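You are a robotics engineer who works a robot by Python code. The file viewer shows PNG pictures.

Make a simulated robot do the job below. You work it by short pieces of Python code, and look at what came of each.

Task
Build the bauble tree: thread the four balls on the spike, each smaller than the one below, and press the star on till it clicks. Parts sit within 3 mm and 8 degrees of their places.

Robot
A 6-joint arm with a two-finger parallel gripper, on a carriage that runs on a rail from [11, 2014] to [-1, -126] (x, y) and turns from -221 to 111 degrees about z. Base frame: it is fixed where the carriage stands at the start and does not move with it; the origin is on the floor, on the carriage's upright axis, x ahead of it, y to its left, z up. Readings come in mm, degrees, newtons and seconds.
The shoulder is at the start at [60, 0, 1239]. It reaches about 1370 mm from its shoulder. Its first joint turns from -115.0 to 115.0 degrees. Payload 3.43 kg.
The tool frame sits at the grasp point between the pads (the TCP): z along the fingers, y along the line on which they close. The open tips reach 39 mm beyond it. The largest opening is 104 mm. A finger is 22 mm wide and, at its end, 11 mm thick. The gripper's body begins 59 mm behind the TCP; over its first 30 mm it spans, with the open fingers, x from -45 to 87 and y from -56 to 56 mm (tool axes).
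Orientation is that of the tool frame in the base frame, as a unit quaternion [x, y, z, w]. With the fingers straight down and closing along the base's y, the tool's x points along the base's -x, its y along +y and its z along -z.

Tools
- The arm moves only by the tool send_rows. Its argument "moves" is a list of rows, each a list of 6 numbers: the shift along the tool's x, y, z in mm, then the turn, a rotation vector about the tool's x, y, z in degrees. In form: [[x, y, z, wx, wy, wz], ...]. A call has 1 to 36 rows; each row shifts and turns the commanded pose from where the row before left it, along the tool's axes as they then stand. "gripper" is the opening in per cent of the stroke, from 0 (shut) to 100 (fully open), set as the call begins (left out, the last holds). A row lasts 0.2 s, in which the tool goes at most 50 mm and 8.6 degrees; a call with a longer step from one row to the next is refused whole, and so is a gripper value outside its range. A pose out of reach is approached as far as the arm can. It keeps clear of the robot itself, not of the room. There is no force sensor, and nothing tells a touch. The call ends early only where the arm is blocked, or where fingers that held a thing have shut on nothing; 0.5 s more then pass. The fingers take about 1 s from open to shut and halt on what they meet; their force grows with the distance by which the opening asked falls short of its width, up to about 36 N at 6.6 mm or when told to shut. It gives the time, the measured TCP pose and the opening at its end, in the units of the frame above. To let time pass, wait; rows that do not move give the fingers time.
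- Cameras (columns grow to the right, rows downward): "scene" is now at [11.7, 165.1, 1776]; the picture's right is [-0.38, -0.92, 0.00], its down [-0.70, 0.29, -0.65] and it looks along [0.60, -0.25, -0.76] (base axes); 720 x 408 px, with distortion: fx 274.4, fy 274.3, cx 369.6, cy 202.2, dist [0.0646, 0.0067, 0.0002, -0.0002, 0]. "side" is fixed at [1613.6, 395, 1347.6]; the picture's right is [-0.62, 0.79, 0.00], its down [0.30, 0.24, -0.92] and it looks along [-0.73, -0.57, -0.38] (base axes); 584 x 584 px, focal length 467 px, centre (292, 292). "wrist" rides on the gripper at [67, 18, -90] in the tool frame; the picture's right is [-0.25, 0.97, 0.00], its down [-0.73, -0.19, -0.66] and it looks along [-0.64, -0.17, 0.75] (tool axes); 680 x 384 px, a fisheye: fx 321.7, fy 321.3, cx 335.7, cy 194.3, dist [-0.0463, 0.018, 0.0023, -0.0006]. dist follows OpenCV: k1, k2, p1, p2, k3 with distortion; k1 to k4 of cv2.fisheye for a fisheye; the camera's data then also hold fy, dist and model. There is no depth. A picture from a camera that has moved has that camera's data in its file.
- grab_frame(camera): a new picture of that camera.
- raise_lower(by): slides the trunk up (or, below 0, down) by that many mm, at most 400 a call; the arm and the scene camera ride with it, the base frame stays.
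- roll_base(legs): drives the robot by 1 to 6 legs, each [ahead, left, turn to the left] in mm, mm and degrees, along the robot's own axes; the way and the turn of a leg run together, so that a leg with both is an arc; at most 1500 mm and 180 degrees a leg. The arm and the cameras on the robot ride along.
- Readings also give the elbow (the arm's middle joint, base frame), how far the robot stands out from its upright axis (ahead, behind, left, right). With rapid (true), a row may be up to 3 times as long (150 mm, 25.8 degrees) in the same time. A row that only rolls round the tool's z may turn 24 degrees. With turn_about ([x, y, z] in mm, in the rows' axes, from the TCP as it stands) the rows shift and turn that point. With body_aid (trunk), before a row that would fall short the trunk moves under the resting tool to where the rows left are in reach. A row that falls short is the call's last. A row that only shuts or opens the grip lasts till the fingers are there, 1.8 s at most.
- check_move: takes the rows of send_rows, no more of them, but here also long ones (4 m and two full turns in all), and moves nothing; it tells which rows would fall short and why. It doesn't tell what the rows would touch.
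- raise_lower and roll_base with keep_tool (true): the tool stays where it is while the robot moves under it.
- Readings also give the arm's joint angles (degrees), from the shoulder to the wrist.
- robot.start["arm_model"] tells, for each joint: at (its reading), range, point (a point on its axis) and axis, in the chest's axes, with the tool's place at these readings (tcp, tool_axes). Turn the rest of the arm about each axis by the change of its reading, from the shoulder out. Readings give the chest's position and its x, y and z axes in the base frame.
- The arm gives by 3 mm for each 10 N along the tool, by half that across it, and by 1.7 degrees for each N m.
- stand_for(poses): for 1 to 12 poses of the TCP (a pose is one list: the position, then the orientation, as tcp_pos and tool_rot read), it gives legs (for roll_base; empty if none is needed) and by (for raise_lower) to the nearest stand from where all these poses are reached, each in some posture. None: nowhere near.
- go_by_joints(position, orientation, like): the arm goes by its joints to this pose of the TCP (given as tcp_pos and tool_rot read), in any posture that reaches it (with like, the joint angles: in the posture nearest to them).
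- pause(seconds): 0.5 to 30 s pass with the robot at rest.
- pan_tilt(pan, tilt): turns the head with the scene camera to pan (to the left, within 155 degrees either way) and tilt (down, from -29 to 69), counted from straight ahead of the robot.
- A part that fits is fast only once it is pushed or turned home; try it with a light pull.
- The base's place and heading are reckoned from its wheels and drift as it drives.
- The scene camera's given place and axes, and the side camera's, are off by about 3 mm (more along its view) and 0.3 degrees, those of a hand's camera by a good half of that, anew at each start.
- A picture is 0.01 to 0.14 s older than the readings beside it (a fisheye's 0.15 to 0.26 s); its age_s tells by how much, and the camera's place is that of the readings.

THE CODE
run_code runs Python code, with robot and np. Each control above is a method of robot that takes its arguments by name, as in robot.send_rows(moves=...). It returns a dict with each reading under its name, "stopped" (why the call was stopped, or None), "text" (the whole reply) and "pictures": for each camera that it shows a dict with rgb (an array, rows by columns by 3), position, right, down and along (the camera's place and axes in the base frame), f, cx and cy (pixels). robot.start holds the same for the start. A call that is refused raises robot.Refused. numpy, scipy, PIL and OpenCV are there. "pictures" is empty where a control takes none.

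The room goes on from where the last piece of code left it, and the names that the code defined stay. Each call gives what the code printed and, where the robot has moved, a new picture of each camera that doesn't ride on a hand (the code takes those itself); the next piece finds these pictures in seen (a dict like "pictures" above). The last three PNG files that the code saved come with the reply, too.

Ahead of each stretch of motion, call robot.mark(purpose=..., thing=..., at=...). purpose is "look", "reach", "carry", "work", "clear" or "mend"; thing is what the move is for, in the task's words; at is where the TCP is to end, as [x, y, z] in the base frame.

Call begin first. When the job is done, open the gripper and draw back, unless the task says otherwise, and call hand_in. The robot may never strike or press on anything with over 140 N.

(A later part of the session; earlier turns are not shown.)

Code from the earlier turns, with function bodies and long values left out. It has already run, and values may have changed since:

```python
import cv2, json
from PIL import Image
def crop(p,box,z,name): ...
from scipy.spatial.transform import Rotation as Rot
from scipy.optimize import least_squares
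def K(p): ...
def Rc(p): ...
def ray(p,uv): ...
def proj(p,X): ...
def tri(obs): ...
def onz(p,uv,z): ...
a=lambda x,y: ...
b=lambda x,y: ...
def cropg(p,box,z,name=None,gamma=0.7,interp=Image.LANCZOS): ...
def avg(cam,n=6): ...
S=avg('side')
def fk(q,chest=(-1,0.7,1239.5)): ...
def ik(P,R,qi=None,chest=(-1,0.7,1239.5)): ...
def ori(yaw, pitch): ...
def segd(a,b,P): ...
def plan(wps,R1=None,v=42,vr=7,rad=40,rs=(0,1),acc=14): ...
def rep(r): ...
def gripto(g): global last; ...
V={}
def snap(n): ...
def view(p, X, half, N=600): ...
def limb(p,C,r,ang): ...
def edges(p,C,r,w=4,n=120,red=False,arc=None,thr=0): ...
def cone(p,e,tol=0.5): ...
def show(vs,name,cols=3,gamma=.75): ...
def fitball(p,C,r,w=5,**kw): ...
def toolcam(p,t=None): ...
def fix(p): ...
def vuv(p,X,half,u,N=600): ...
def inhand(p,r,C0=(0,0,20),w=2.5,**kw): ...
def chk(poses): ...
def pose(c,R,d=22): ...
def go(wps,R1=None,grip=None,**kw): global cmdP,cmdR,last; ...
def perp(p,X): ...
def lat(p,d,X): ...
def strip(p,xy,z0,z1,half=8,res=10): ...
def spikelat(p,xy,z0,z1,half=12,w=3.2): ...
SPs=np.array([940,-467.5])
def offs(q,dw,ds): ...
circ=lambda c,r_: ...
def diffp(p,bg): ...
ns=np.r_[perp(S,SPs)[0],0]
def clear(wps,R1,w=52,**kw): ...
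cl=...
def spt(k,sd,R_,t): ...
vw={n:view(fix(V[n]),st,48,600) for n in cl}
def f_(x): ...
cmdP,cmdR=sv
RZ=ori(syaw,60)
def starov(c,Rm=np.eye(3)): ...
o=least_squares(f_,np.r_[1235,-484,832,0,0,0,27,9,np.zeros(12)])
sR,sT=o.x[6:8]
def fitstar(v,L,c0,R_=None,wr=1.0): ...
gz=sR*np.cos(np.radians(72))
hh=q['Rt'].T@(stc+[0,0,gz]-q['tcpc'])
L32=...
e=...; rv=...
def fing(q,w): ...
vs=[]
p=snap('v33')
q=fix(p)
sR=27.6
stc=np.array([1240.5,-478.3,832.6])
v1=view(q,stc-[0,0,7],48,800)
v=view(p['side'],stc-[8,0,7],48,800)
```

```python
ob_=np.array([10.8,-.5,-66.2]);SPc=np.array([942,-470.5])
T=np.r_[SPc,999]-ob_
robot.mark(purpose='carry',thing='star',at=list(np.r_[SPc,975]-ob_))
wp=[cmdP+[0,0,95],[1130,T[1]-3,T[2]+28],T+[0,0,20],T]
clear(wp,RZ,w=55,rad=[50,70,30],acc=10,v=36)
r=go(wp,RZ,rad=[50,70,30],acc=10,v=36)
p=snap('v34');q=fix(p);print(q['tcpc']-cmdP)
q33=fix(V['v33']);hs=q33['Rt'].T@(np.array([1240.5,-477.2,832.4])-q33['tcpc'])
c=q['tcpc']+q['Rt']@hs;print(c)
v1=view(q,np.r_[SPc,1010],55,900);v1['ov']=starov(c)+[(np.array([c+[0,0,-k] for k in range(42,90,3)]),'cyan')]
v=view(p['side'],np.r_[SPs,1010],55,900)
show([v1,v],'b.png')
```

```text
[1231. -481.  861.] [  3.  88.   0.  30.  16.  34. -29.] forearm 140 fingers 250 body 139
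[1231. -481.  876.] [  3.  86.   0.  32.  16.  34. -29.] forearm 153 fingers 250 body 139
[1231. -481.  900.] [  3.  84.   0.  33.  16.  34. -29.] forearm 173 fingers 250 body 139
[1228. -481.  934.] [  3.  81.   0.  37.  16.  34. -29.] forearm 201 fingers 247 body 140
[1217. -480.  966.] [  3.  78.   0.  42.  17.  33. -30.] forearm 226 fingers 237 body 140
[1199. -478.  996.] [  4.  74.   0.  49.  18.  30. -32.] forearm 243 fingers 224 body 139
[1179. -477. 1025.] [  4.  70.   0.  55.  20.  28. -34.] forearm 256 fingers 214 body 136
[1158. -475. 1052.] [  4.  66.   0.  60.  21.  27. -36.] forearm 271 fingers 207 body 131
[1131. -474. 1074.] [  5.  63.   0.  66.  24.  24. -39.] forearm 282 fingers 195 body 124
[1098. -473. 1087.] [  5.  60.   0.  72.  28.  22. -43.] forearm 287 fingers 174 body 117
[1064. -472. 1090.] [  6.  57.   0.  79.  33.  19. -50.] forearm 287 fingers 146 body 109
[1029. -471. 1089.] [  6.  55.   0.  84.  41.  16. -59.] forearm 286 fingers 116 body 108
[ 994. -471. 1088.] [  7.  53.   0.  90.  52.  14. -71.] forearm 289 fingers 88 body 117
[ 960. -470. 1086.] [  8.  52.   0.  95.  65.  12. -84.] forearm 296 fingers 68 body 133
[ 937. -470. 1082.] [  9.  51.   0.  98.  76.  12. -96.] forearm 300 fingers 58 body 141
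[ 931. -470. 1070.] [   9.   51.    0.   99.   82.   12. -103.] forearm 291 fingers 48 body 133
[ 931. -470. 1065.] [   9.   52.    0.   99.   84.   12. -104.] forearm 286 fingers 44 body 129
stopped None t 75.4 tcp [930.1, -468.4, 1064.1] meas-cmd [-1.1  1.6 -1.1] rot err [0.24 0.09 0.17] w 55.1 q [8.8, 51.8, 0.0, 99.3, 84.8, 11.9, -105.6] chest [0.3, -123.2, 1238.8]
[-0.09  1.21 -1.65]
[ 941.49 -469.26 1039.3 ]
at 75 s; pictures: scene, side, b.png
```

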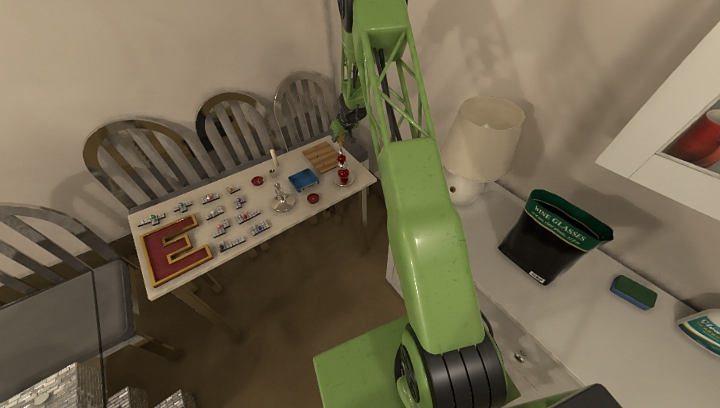

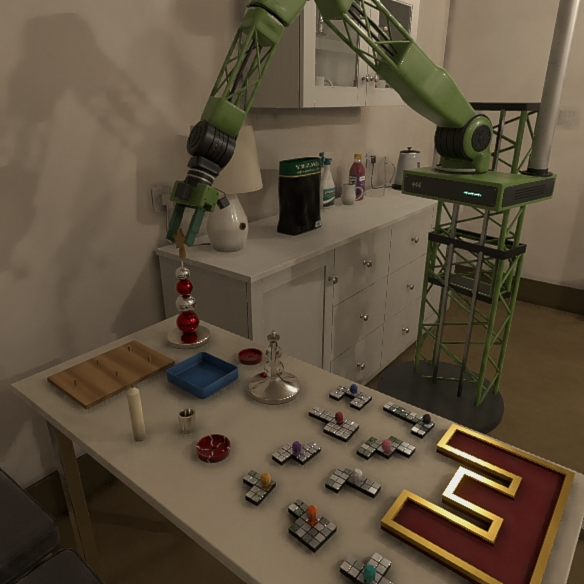

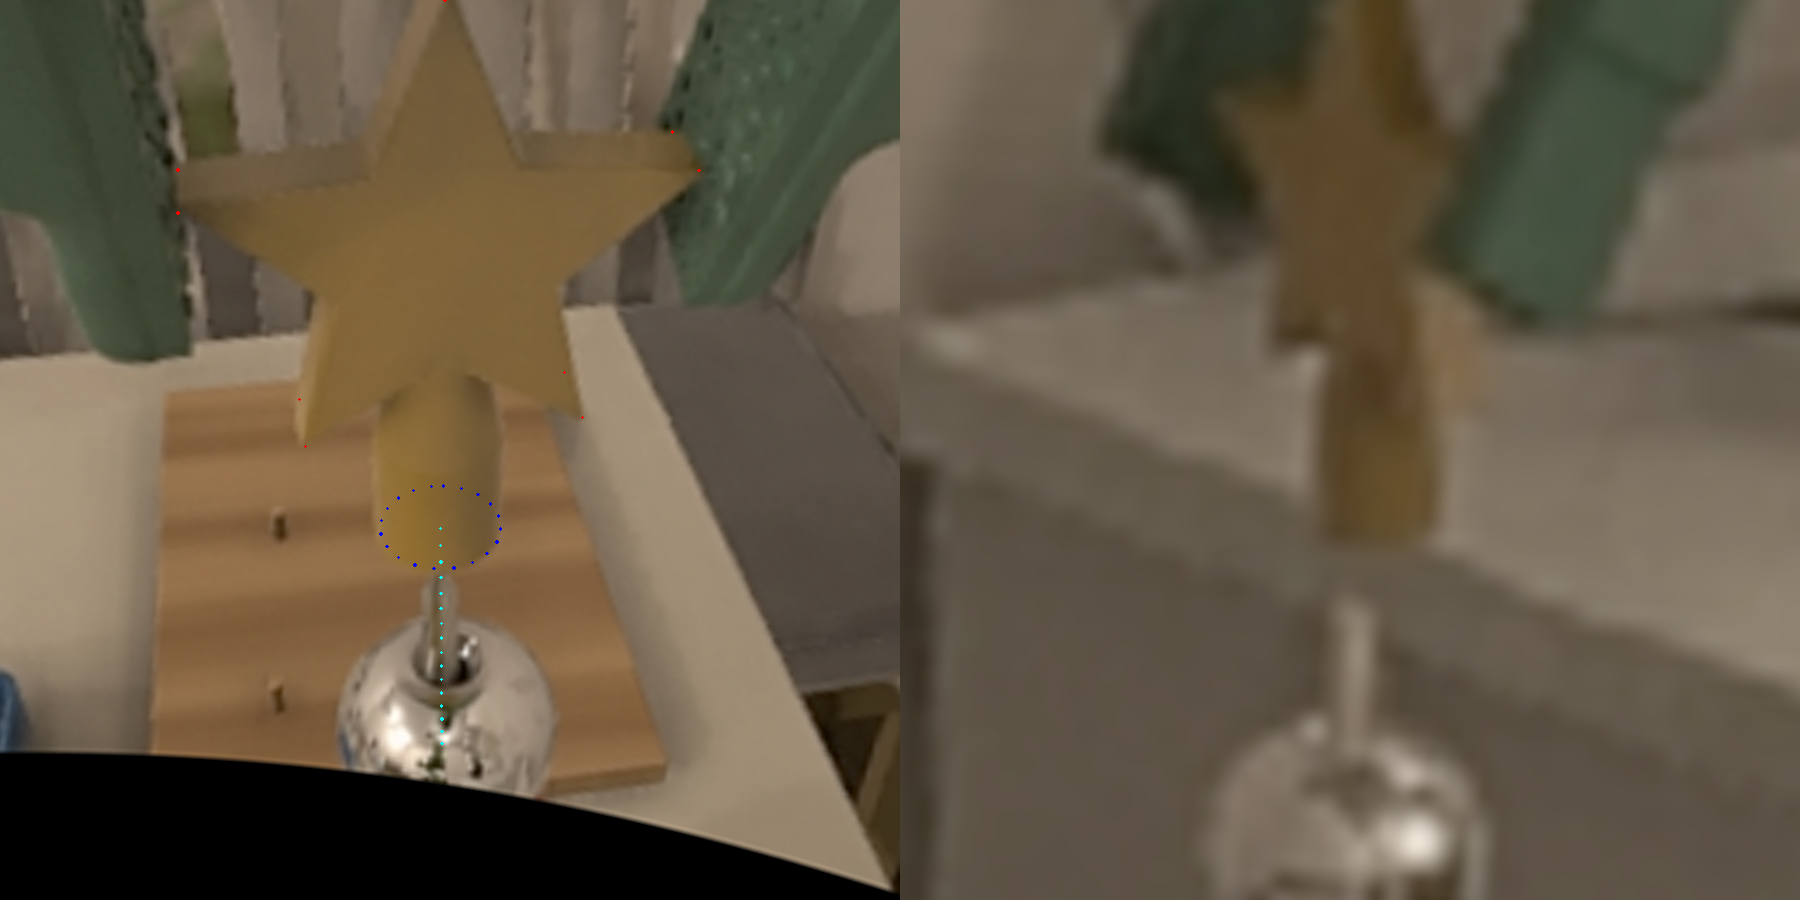

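```python
print(spikelat(p['side'],SPs,1002,1012,half=18,w=11),spikelat(p['side'],SPs,978,988,w=4.5))
d=offs(q,.2,-3.1);print(d)
r=go([cmdP+np.r_[d,-3]],v=8,acc=4)
p=snap('v35');q=fix(p);print(q['tcpc']-cmdP)
c=q['tcpc']+q['Rt']@hs;print(c)
print(spikelat(p['side'],SPs,999,1009,half=18,w=11),spikelat(p['side'],SPs,978,988,w=4.5))
v1=view(q,np.r_[SPc,992],30,800);v1['ov']=starov(c)+[(np.array([c+[0,0,-k] for k in range(42,90,3)]),'cyan')]
v=view(p['side'],np.r_[SPs,992],30,800)
show([v1,v],'b.png')
```

```text
3.4 0.8
[ 3.42 -0.66]
stopped None t 76.0 tcp [932.9, -469.5, 1061.3] meas-cmd [-1.72  1.16 -0.9 ] rot err [ 0.02 -0.13  0.11] w 55.1 q [8.8, 52.1, 0.0, 98.7, 84.0, 11.8, -104.8] chest [-0.2, -123.1, 1238.9]
[ 0.33  2.12 -0.47]
[ 945.36 -469.   1037.5 ]
0.6 0.9
at 76 s; pictures: scene, side, b.png
```

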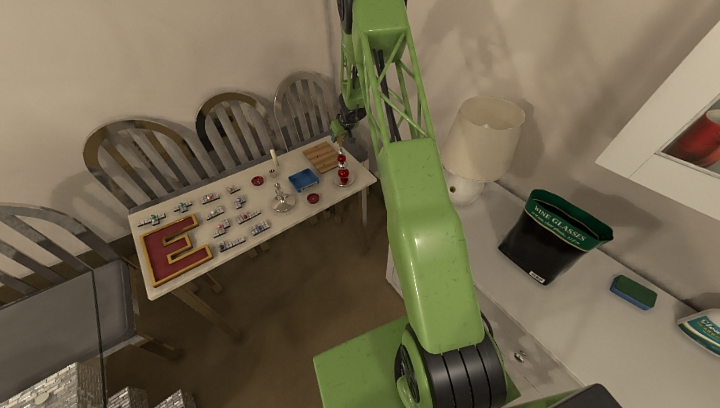

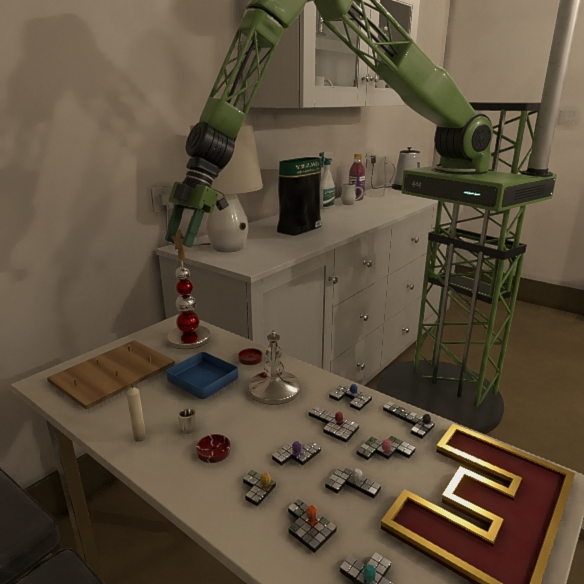

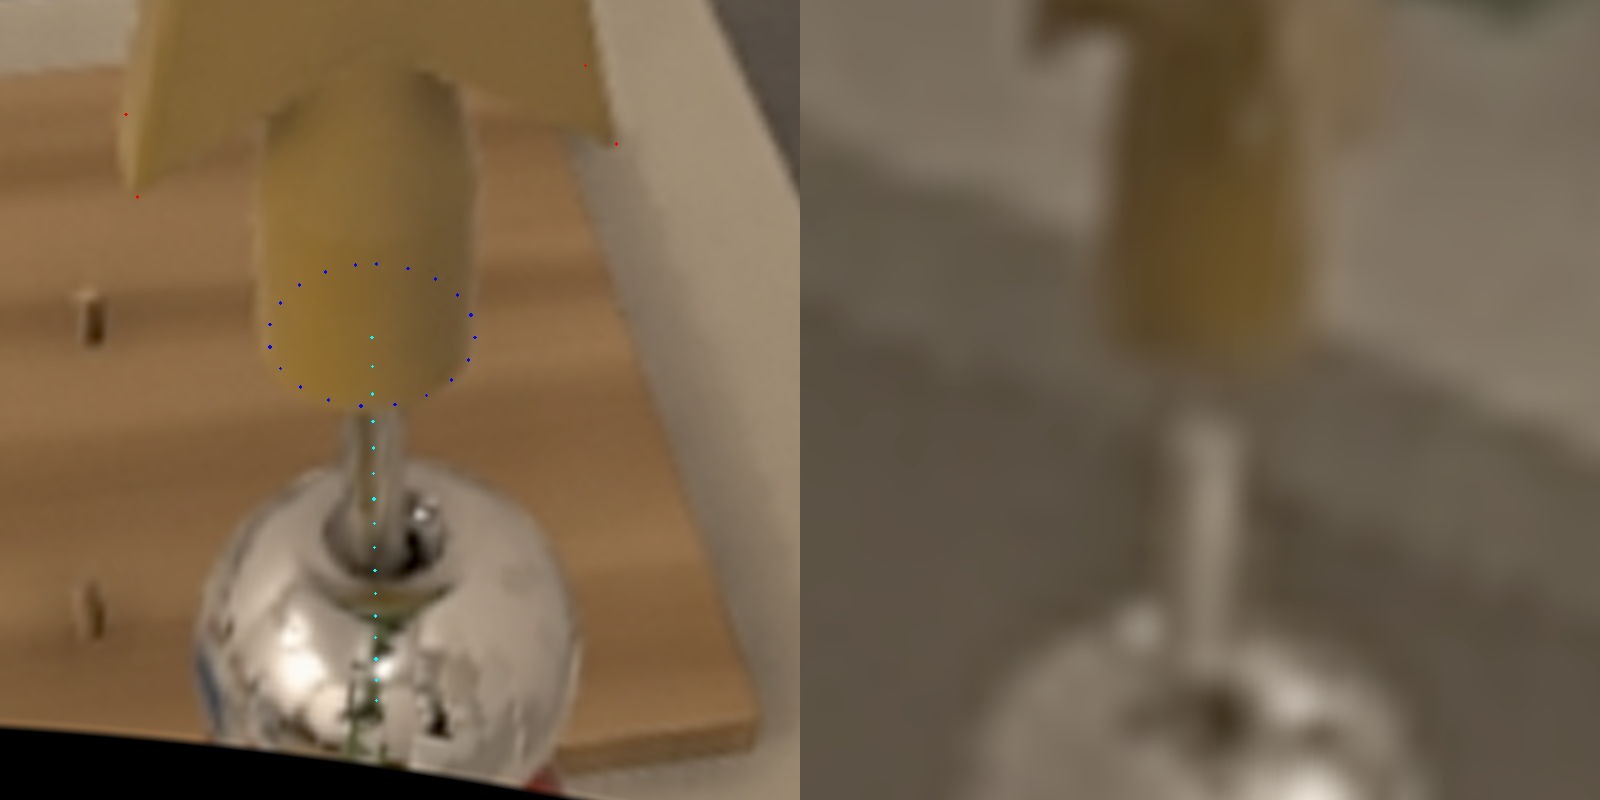

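```python
d=offs(q,.5,0);z35=cmdP[2]
r=go([cmdP+np.r_[d,-2],cmdP+np.r_[d,-21]],v=6,acc=3,rad=1)
def starlook(n,name='b.png'):
    global p,q
    p=snap(n);q=fix(p);print(q['tcpc']-cmdP)
    c=q['tcpc']+q['Rt']@hs;print(c)
    v1=view(q,c-[0,0,15],55,900);v1['ov']=starov(c)
    v=view(p['side'],np.r_[SPs,992],55,900);v['ov']=[(np.array([np.r_[SPs,z]+ns*k for z in (970,975,980) for k in (-14,-12,12,14)]),'cyan')]
    show([v1,v],name)
starlook('v36')
```

```text
stopped None t 77.7 tcp [933.6, -470.2, 1039.9] meas-cmd [-0.66  0.91 -1.3 ] rot err [ 0.13 -0.13  0.14] w 55.1 q [8.8, 53.6, 0.0, 98.7, 91.0, 11.9, -111.9] chest [-0.0, -123.1, 1238.8]
[-0.06  1.46  0.45]
[ 944.64 -470.13 1017.42]
at 78 s; pictures: scene, side, b.png
```

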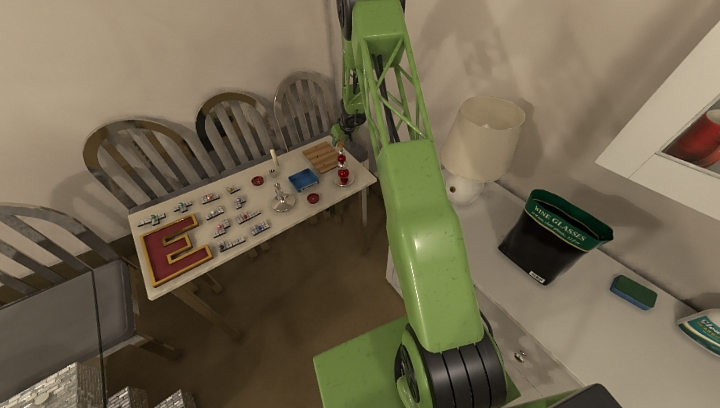

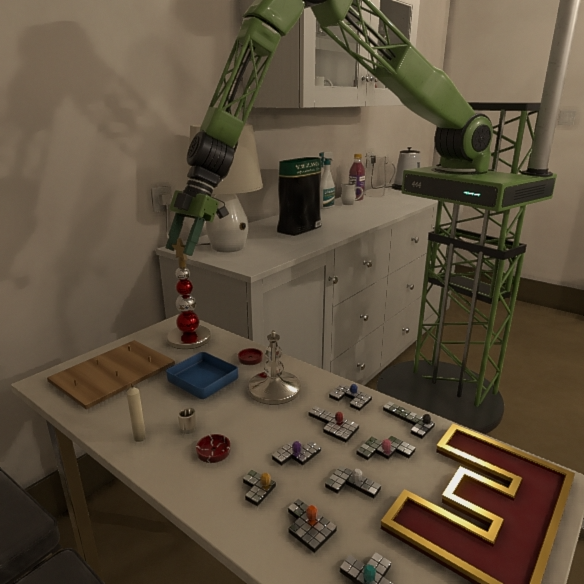

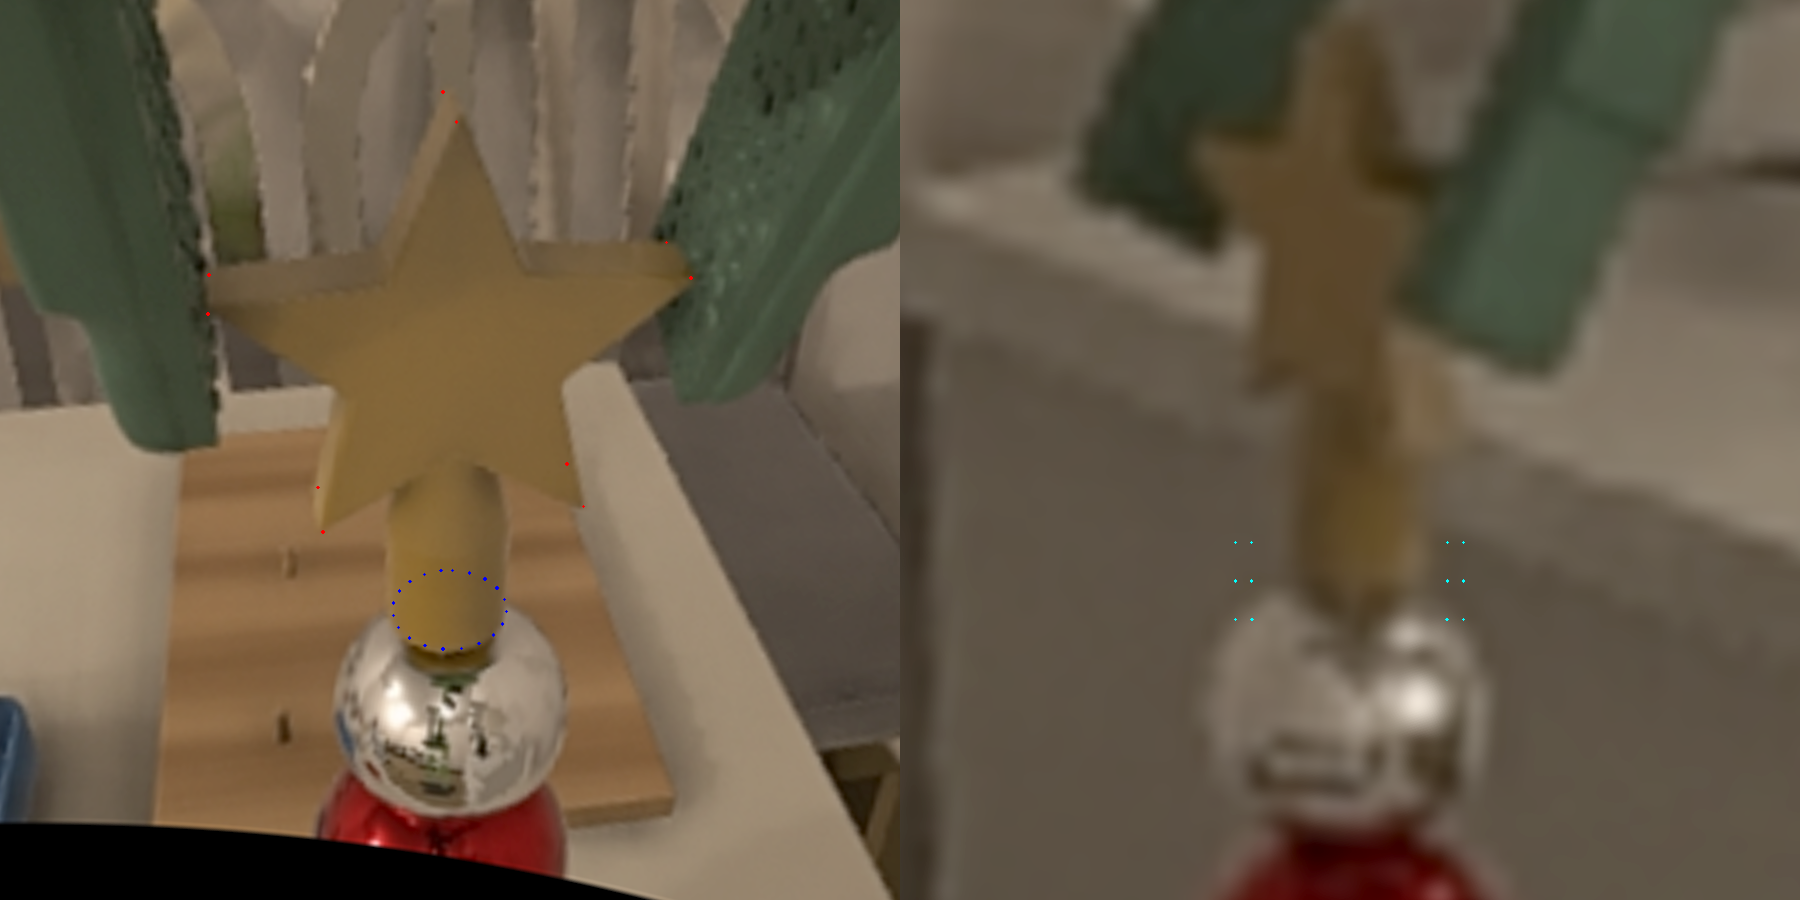

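```python
P36=cmdP.copy()
robot.mark(purpose='work',thing='star',at=list(P36+[0,0,-2]))
r=go([P36+[1.0,0,-9.5]],v=2.5,acc=2.5)
starlook('v37')
def shift(pa,pb,X,half=10,rng=14,N=60):
    va=view(pa,X,half,N);vb=view(pb,X,half+rng,int(round(N*(half+rng)/half)))
    m=cv2.matchTemplate(vb['rgb'].astype(np.float32),va['rgb'].astype(np.float32),cv2.TM_SQDIFF)
    m=cv2.resize(m,None,fx=5,fy=5,interpolation=cv2.INTER_CUBIC);i=np.unravel_index(m.argmin(),m.shape)
    return (np.array([i[1],-i[0]])+np.array([-1,1])*(m.shape[0]-1)/2)/5*2*half/N
def ballrel(n):
    q_=fix(V[n]);c_=q_['tcpc']+q_['Rt']@hs
    f=fitball(q_,np.r_[c_[:2],958.5],16.6,3,arc=[(130,410)]);D=np.linalg.norm(c_[:2]-q_['position'][:2])
    C_=q_['position']+f['d']*D/np.linalg.norm(f['d'][:2]);return (c_-C_).round(2),f['n'],round(f['r'],2)
for n in ('v36','v37'): print(n,ballrel(n))
print('star',shift(V['v36']['side'],p['side'],np.r_[SPs,1022],20,10),'stack',shift(V['v36']['side'],p['side'],np.r_[SPs,925],20,10))
```

```text
stopped None t 78.9 tcp [933.6, -469.9, 1040.5] meas-cmd [-1.66  1.21  8.8 ] rot err [-0.01 -0.49  0.22] w 55.1 q [8.8, 53.7, 0.0, 98.8, 93.6, 11.8, -114.6] chest [-1.9, -122.0, 1238.0]
[-0.9   2.19  9.64]
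[ 944.95 -469.47 1017.18]
v36 (array([ 0.15,  0.91, 58.81]), np.int64(48), np.float64(15.19))
v37 (array([ 0.43,  2.56, 57.56]), np.int64(42), np.float64(16.21))
star [ 0.27 -1.6 ] stack [0. 0.]
at 79 s; pictures: scene, side, b.png
```

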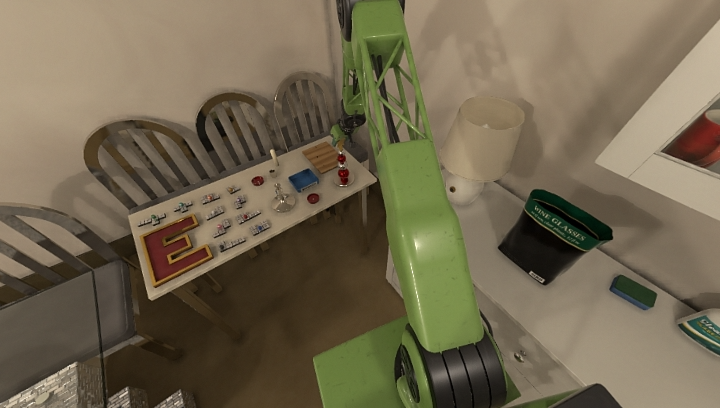

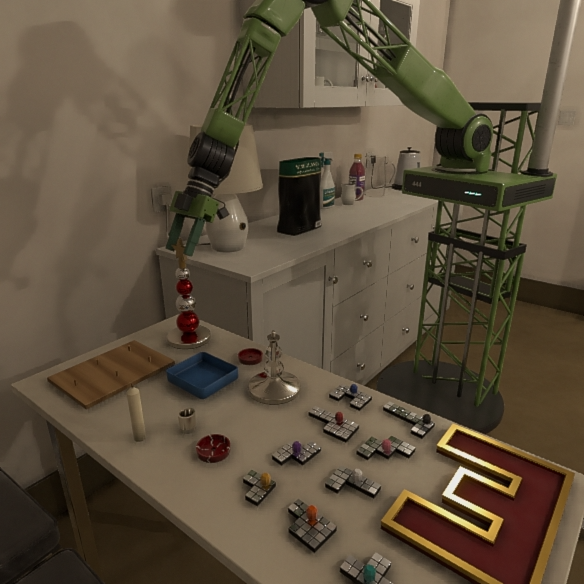

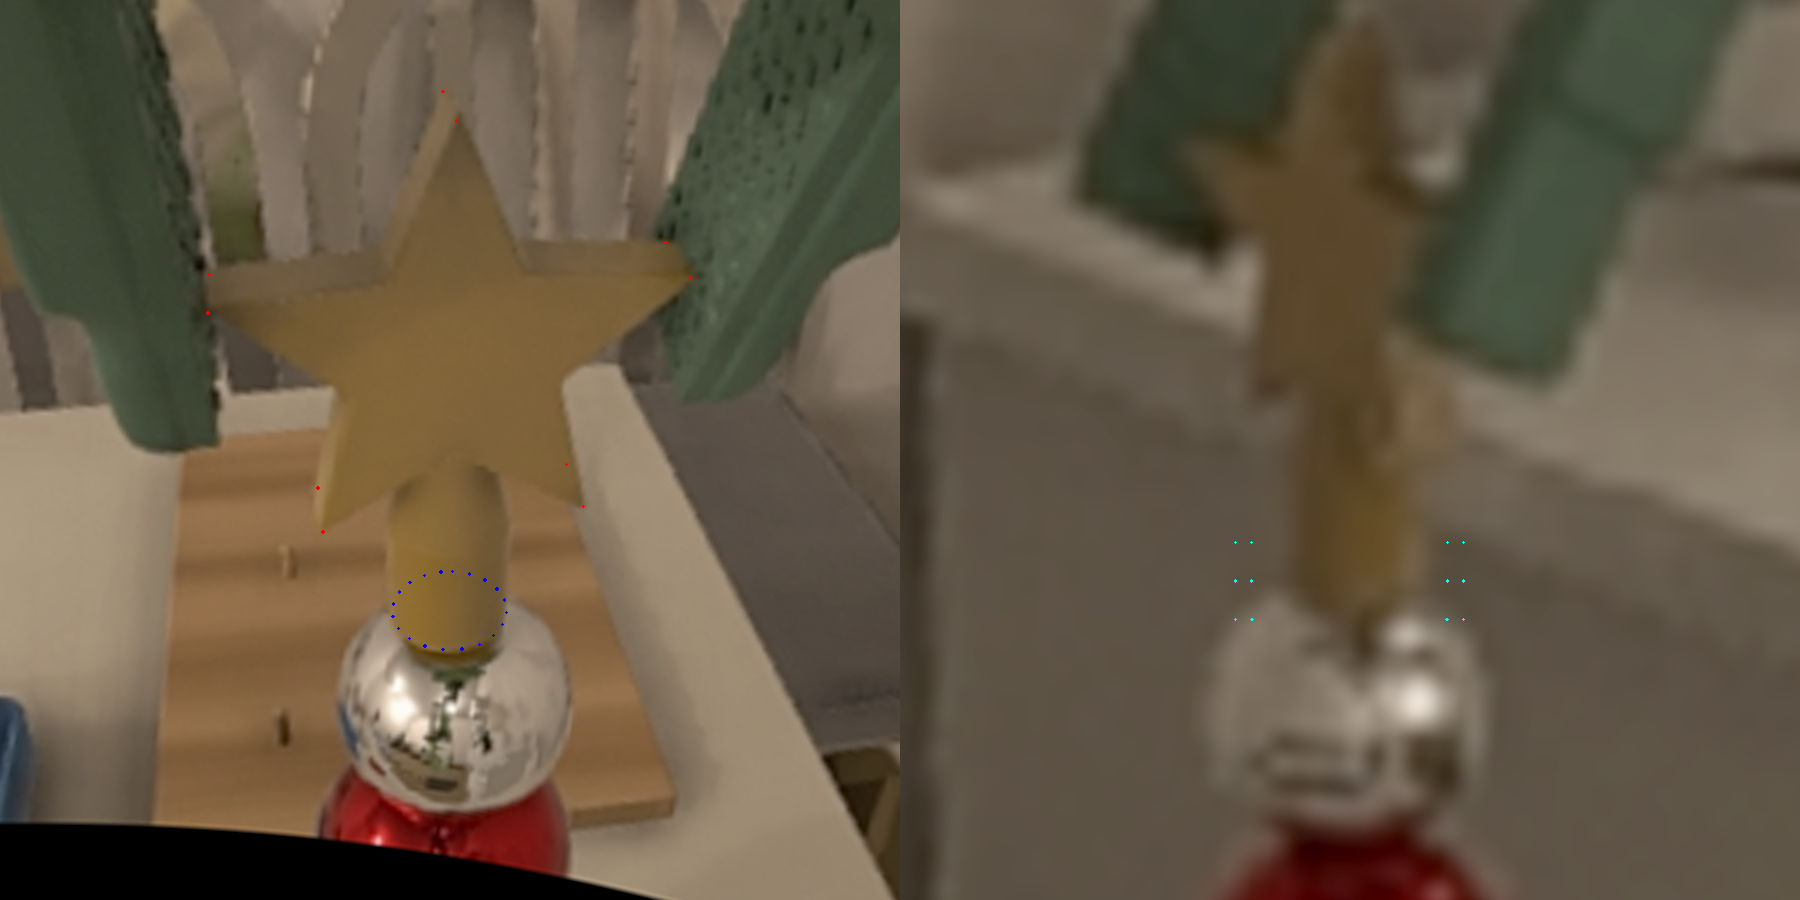

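```python
robot.mark(purpose='work',thing='star',at=list(P36+[0,0,1.7]))
r=go([P36+[0,0,1.7]],v=3.5,acc=2.5)
starlook('v38')
for n in ('v36','v37','v38'): print(n,ballrel(n))
print('star',shift(V['v37']['side'],p['side'],np.r_[SPs,1022],20,10),'stack',shift(V['v37']['side'],p['side'],np.r_[SPs,925],20,10),'foot',shift(V['v37']['side'],p['side'],np.r_[SPs,815],40,10))
ims=[cropg(V[n],(270,0,380,130),5.5).rotate(180) for n in ('v36','v37','v38')]
o_=Image.new('RGB',(ims[0].width*3,ims[0].height));[o_.paste(im,(i*im.width,0)) for i,im in enumerate(ims)];o_.save('a.png')
```

```text
stopped None t 80.0 tcp [935.5, -471.4, 1039.9] meas-cmd [ 1.24 -0.29 -3.  ] rot err [-0.09 -0.13  0.08] w 55.1 q [8.8, 53.6, 0.0, 98.4, 89.9, 11.7, -110.9] chest [0.1, -122.1, 1237.0]
[ 2.14 -0.56 -2.03]
[ 946.79 -472.21 1016.63]
v36 (array([ 0.15,  0.91, 58.81]), np.int64(48), np.float64(15.19))
v37 (array([ 0.43,  2.56, 57.56]), np.int64(42), np.float64(16.21))
v38 (array([ 0.4 ,  2.34, 59.86]), np.int64(53), np.float64(15.35))
star [-2.4   0.93] stack [-2.8   0.67] foot [-0.13  0.93]
at 80 s; pictures: scene, side, b.png, a.png
```

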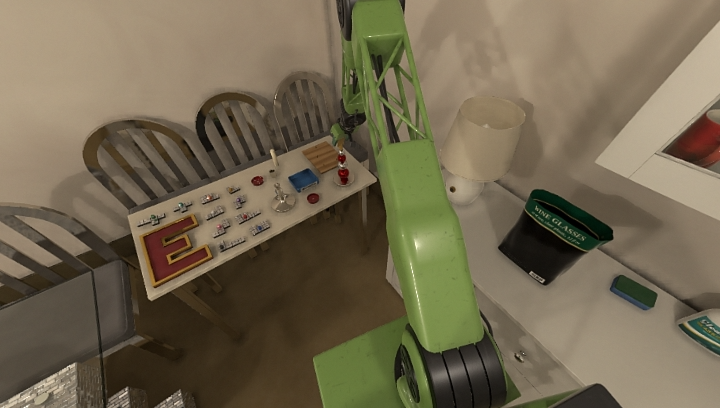

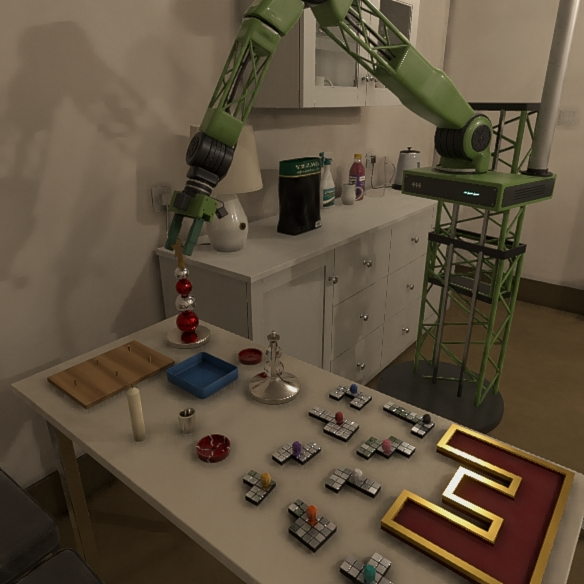

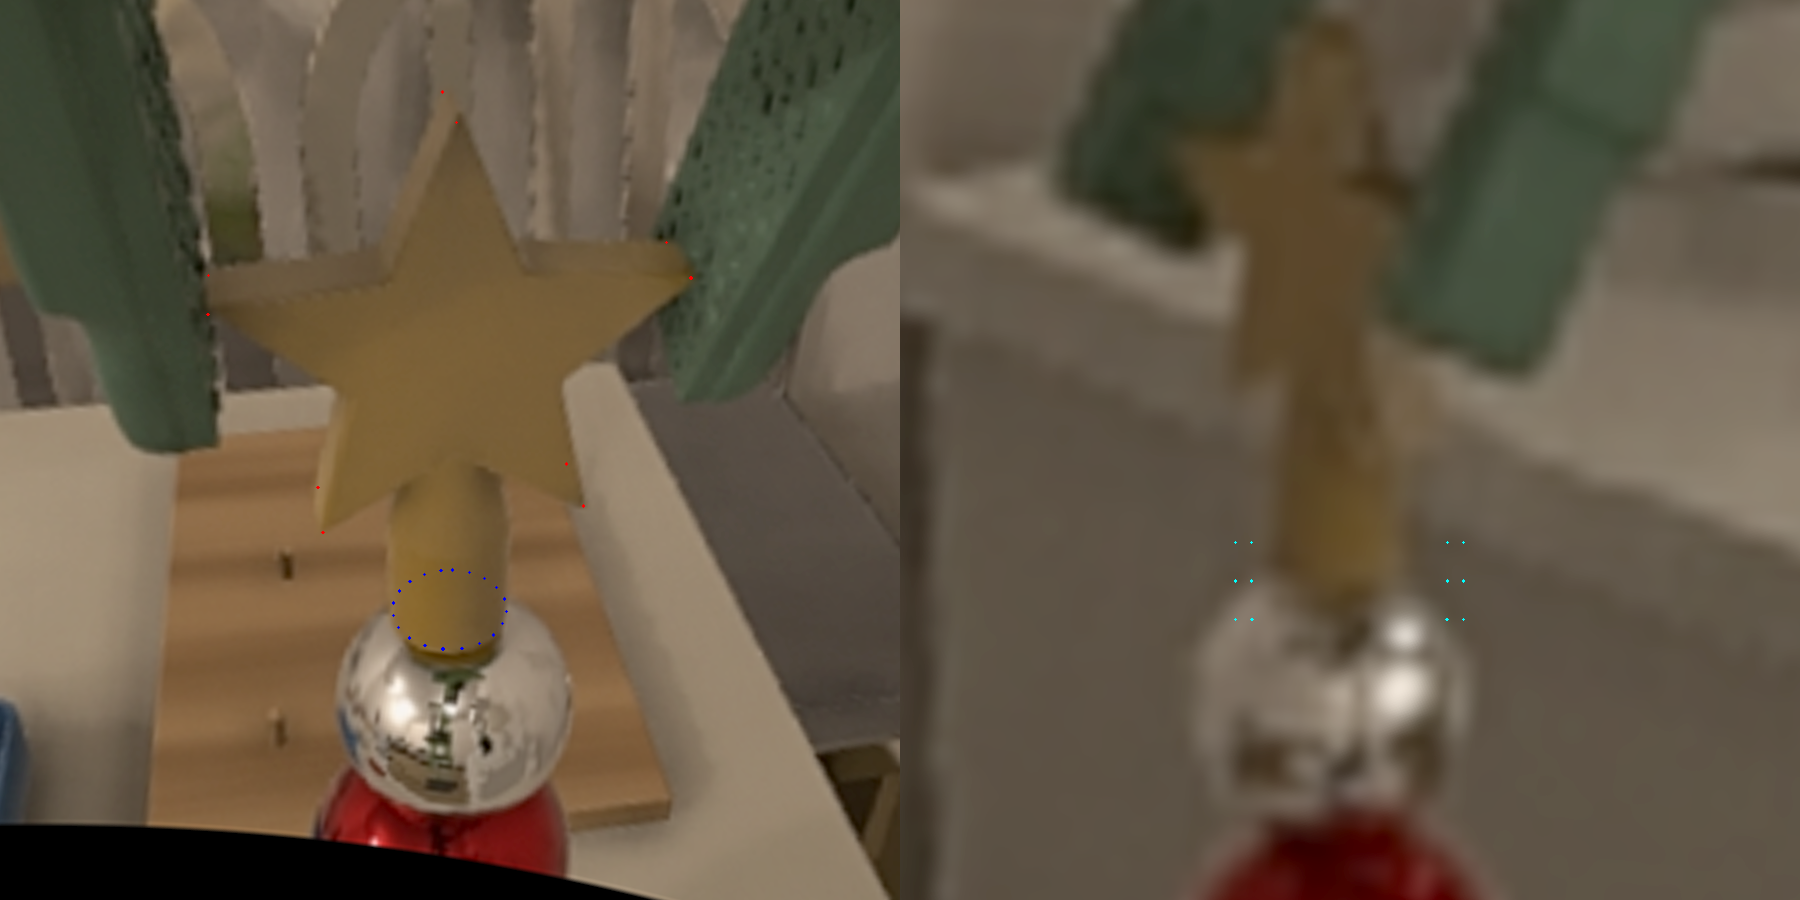

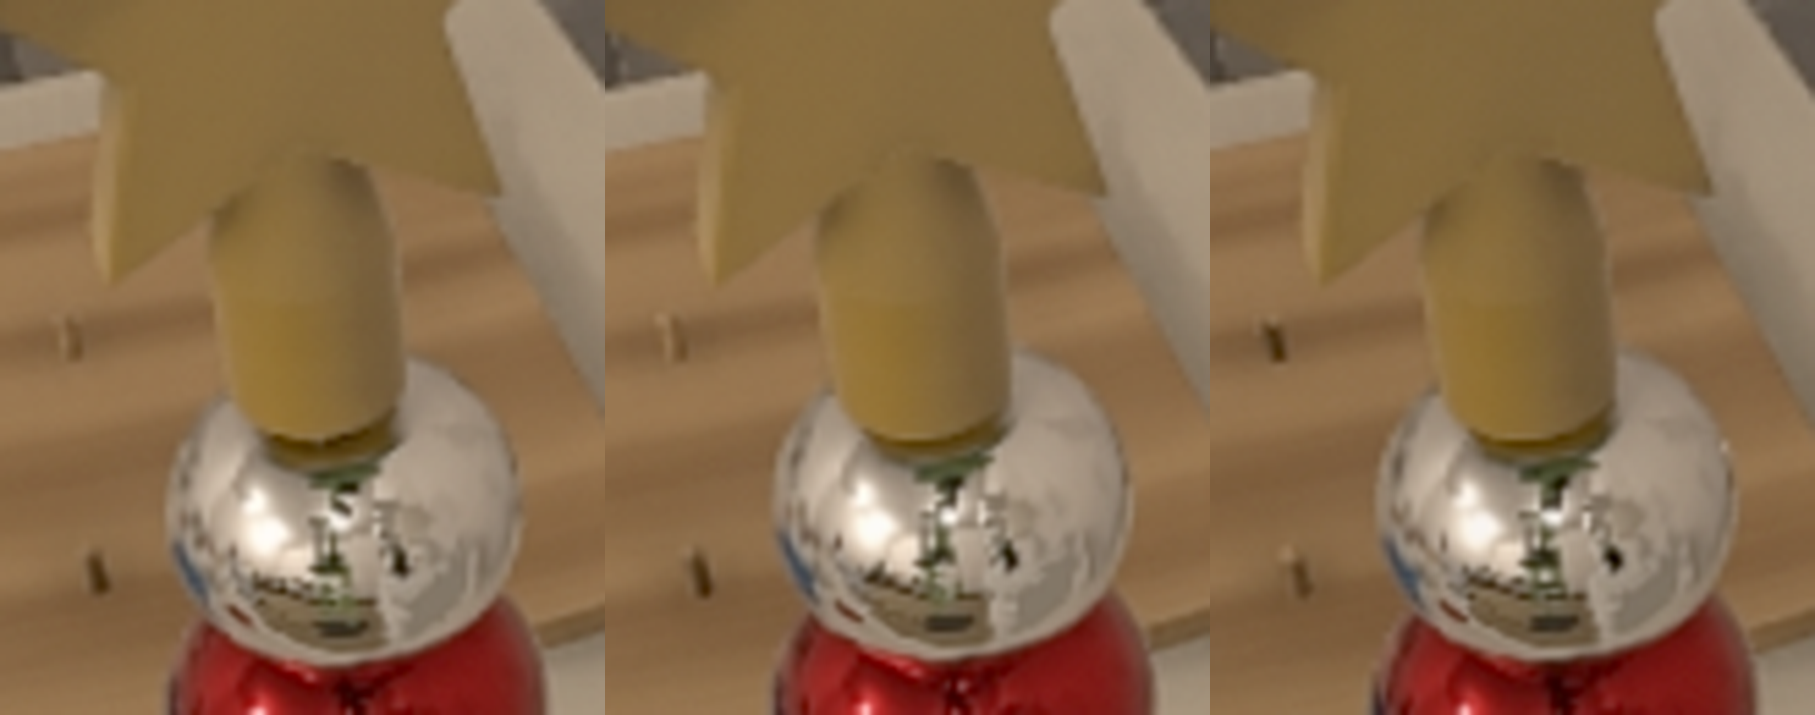

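```python
r=go([P36+[-1.2,.6,4.9]],v=2,acc=2)
starlook('v39')
print('star',shift(V['v37']['side'],p['side'],np.r_[SPs,1022],20,10),'stack',shift(V['v37']['side'],p['side'],np.r_[SPs,925],20,10),'foot',shift(V['v37']['side'],p['side'],np.r_[SPs,815],40,10))
ims=[cropg(V[n],(270,0,380,130),5.5).rotate(180) for n in ('v37','v38','v39')]
o_=Image.new('RGB',(ims[0].width*3,ims[0].height));[o_.paste(im,(i*im.width,0)) for i,im in enumerate(ims)];o_.save('a.png')
show([view(V[n]['side'],np.r_[SPs,810],70,600) for n in ('v37','v38','v39')],'c.png')
```

```text
stopped None t 80.9 tcp [933.3, -470.7, 1045.4] meas-cmd [ 0.24 -0.19 -0.7 ] rot err [ 0.35 -0.13  0.2 ] w 55.1 q [8.9, 53.2, 0.0, 98.7, 88.9, 12.0, -109.8] chest [0.0, -121.8, 1237.3]
[1.47 1.31 0.45]
[ 944.98 -469.56 1022.33]
star [-0.4  6. ] stack [ 0.   -0.27] foot [-0.13 -0.13]
at 81 s; pictures: scene, side, b.png, a.png, c.png
```

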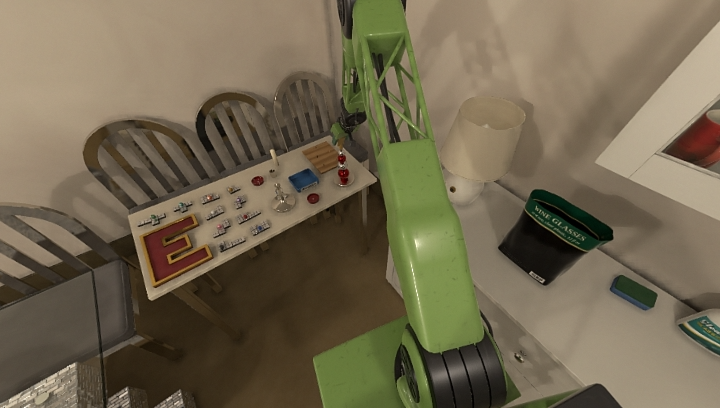

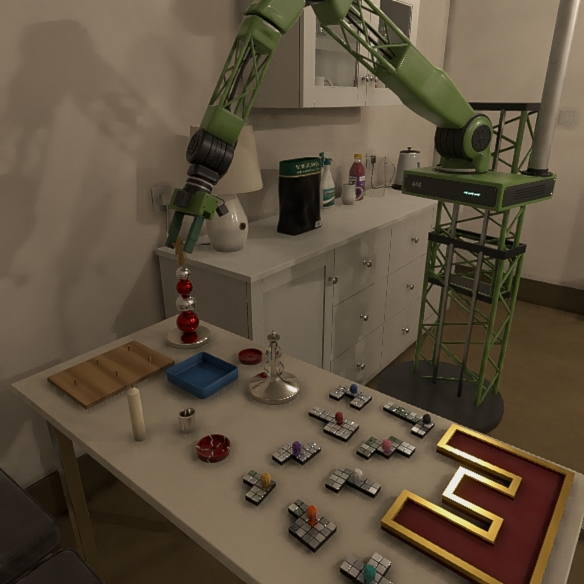

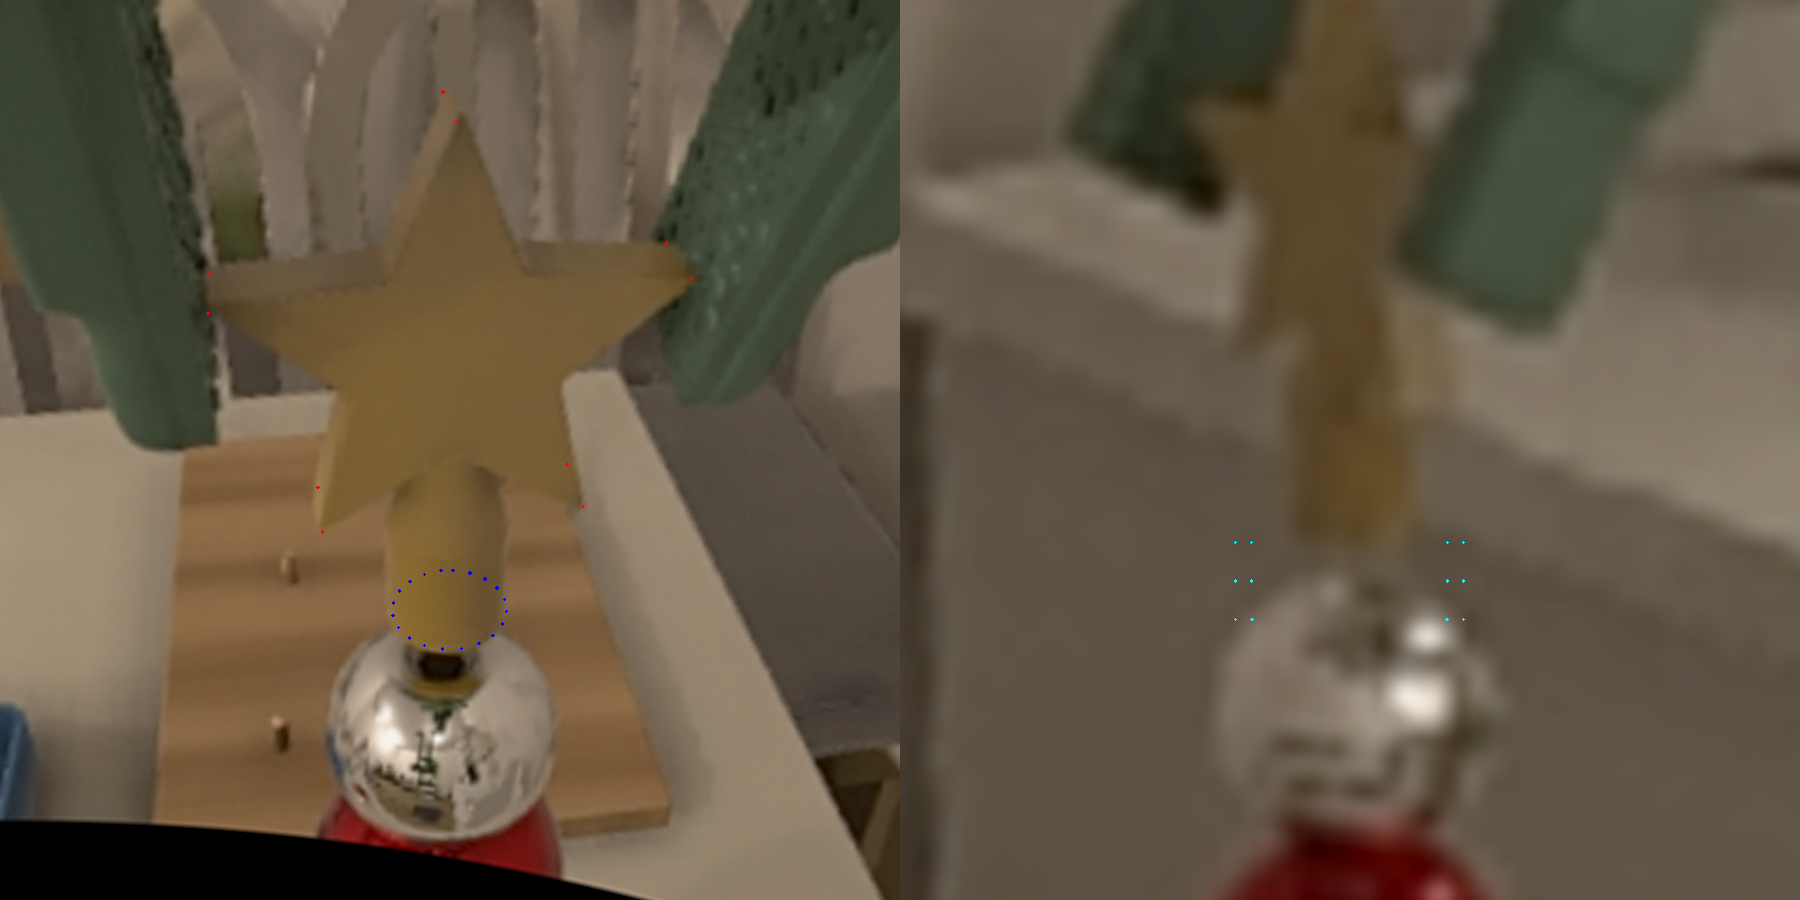

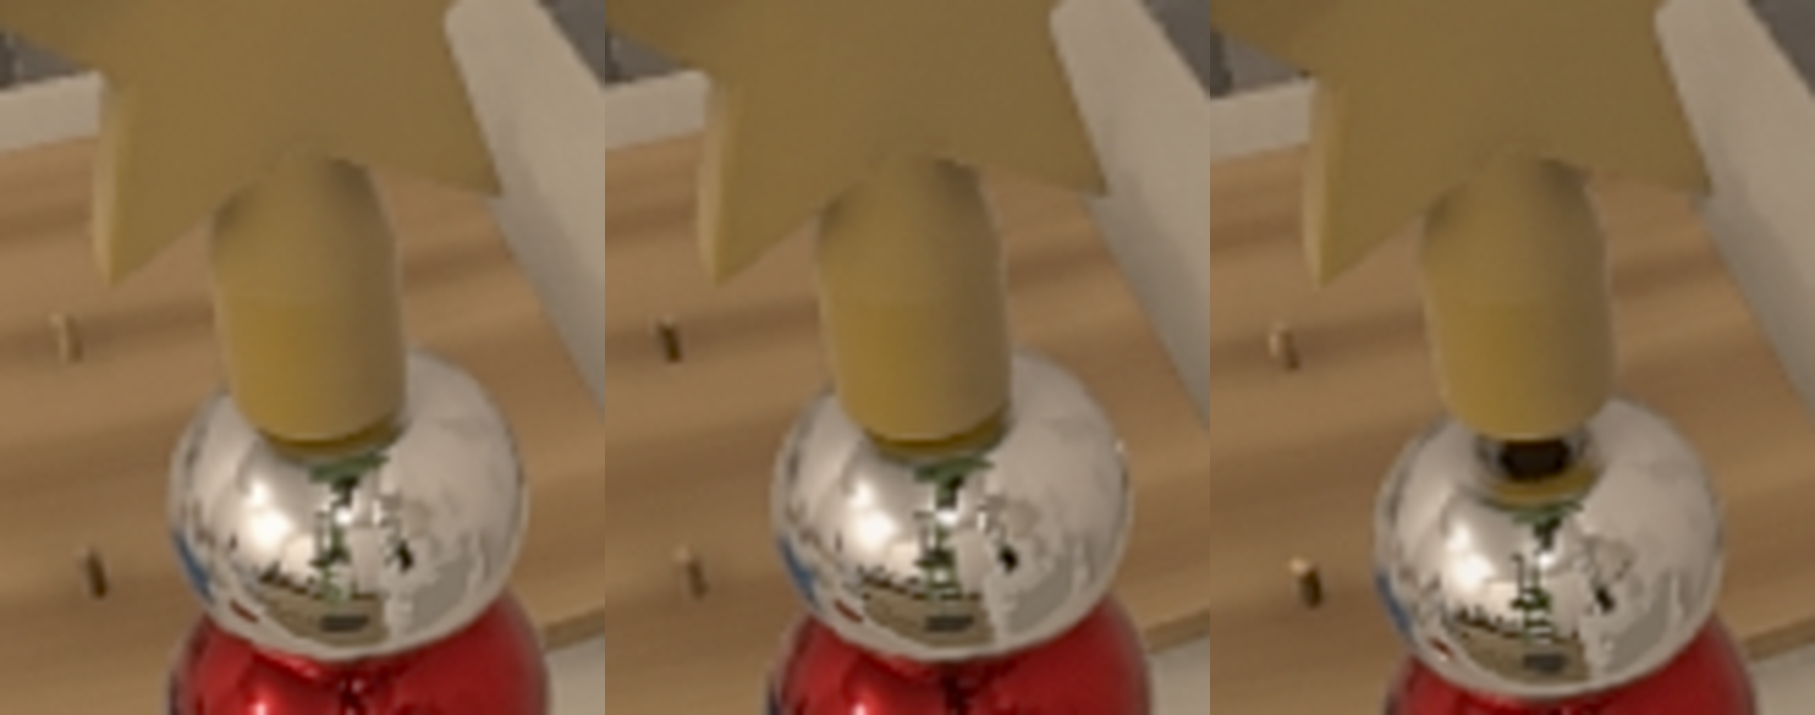

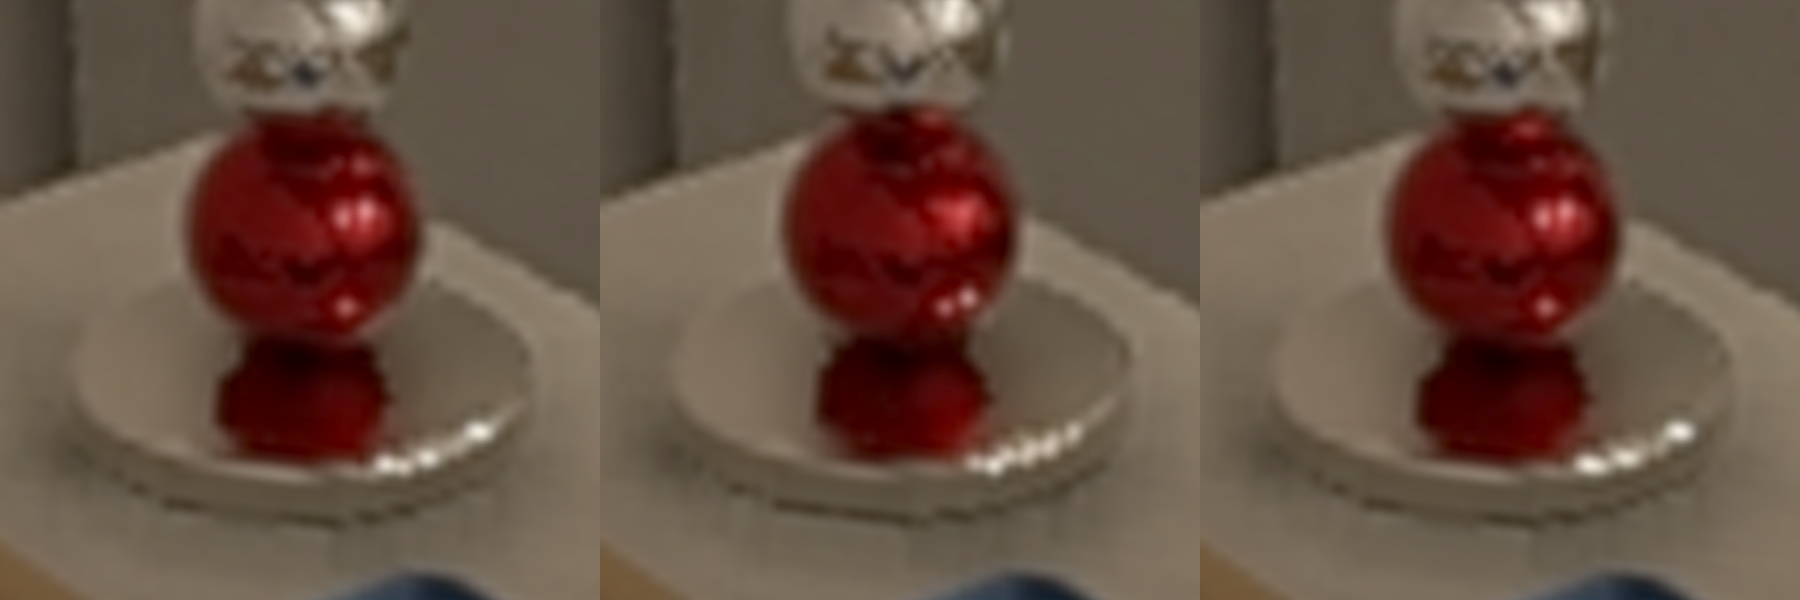

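```python
robot.mark(purpose='work',thing='star',at=list(P36+[0,0,-1.5]))
r=go([P36+[-1.0,.5,21]],v=7,acc=4)
p=snap('v40');q=fix(p);print(q['tcpc']-cmdP)
c=q['tcpc']+q['Rt']@hs;print(c)
print(spikelat(p['side'],SPs,999,1009,half=18,w=11),spikelat(p['side'],SPs,978,988,w=4.5))
print('vs v35',shift(V['v35']['side'],p['side'],np.r_[SPs,1043],20,10),cmdP-V['v35']['cmdP'])
v1=view(q,np.r_[SPc,992],30,800);v1['ov']=starov(c)+[(np.array([c+[0,0,-k] for k in range(42,90,3)]),'cyan')]
v=view(p['side'],np.r_[SPs,992],30,800)
show([v1,v],'b.png')
```

```text
stopped None t 81.9 tcp [931.9, -470.5, 1060.4] meas-cmd [-1.36  0.11 -1.8 ] rot err [ 0.1  -0.13  0.25] w 55.1 q [8.9, 52.1, 0.0, 98.8, 84.2, 11.9, -105.1] chest [0.0, -122.0, 1237.2]
[ 0.67  0.06 -0.29]
[ 944.34 -471.01 1037.67]
0.4 0.8
vs v35 [-0.13  0.13] [-1.36  0.04  0.  ]
at 82 s; pictures: scene, side, b.png
```

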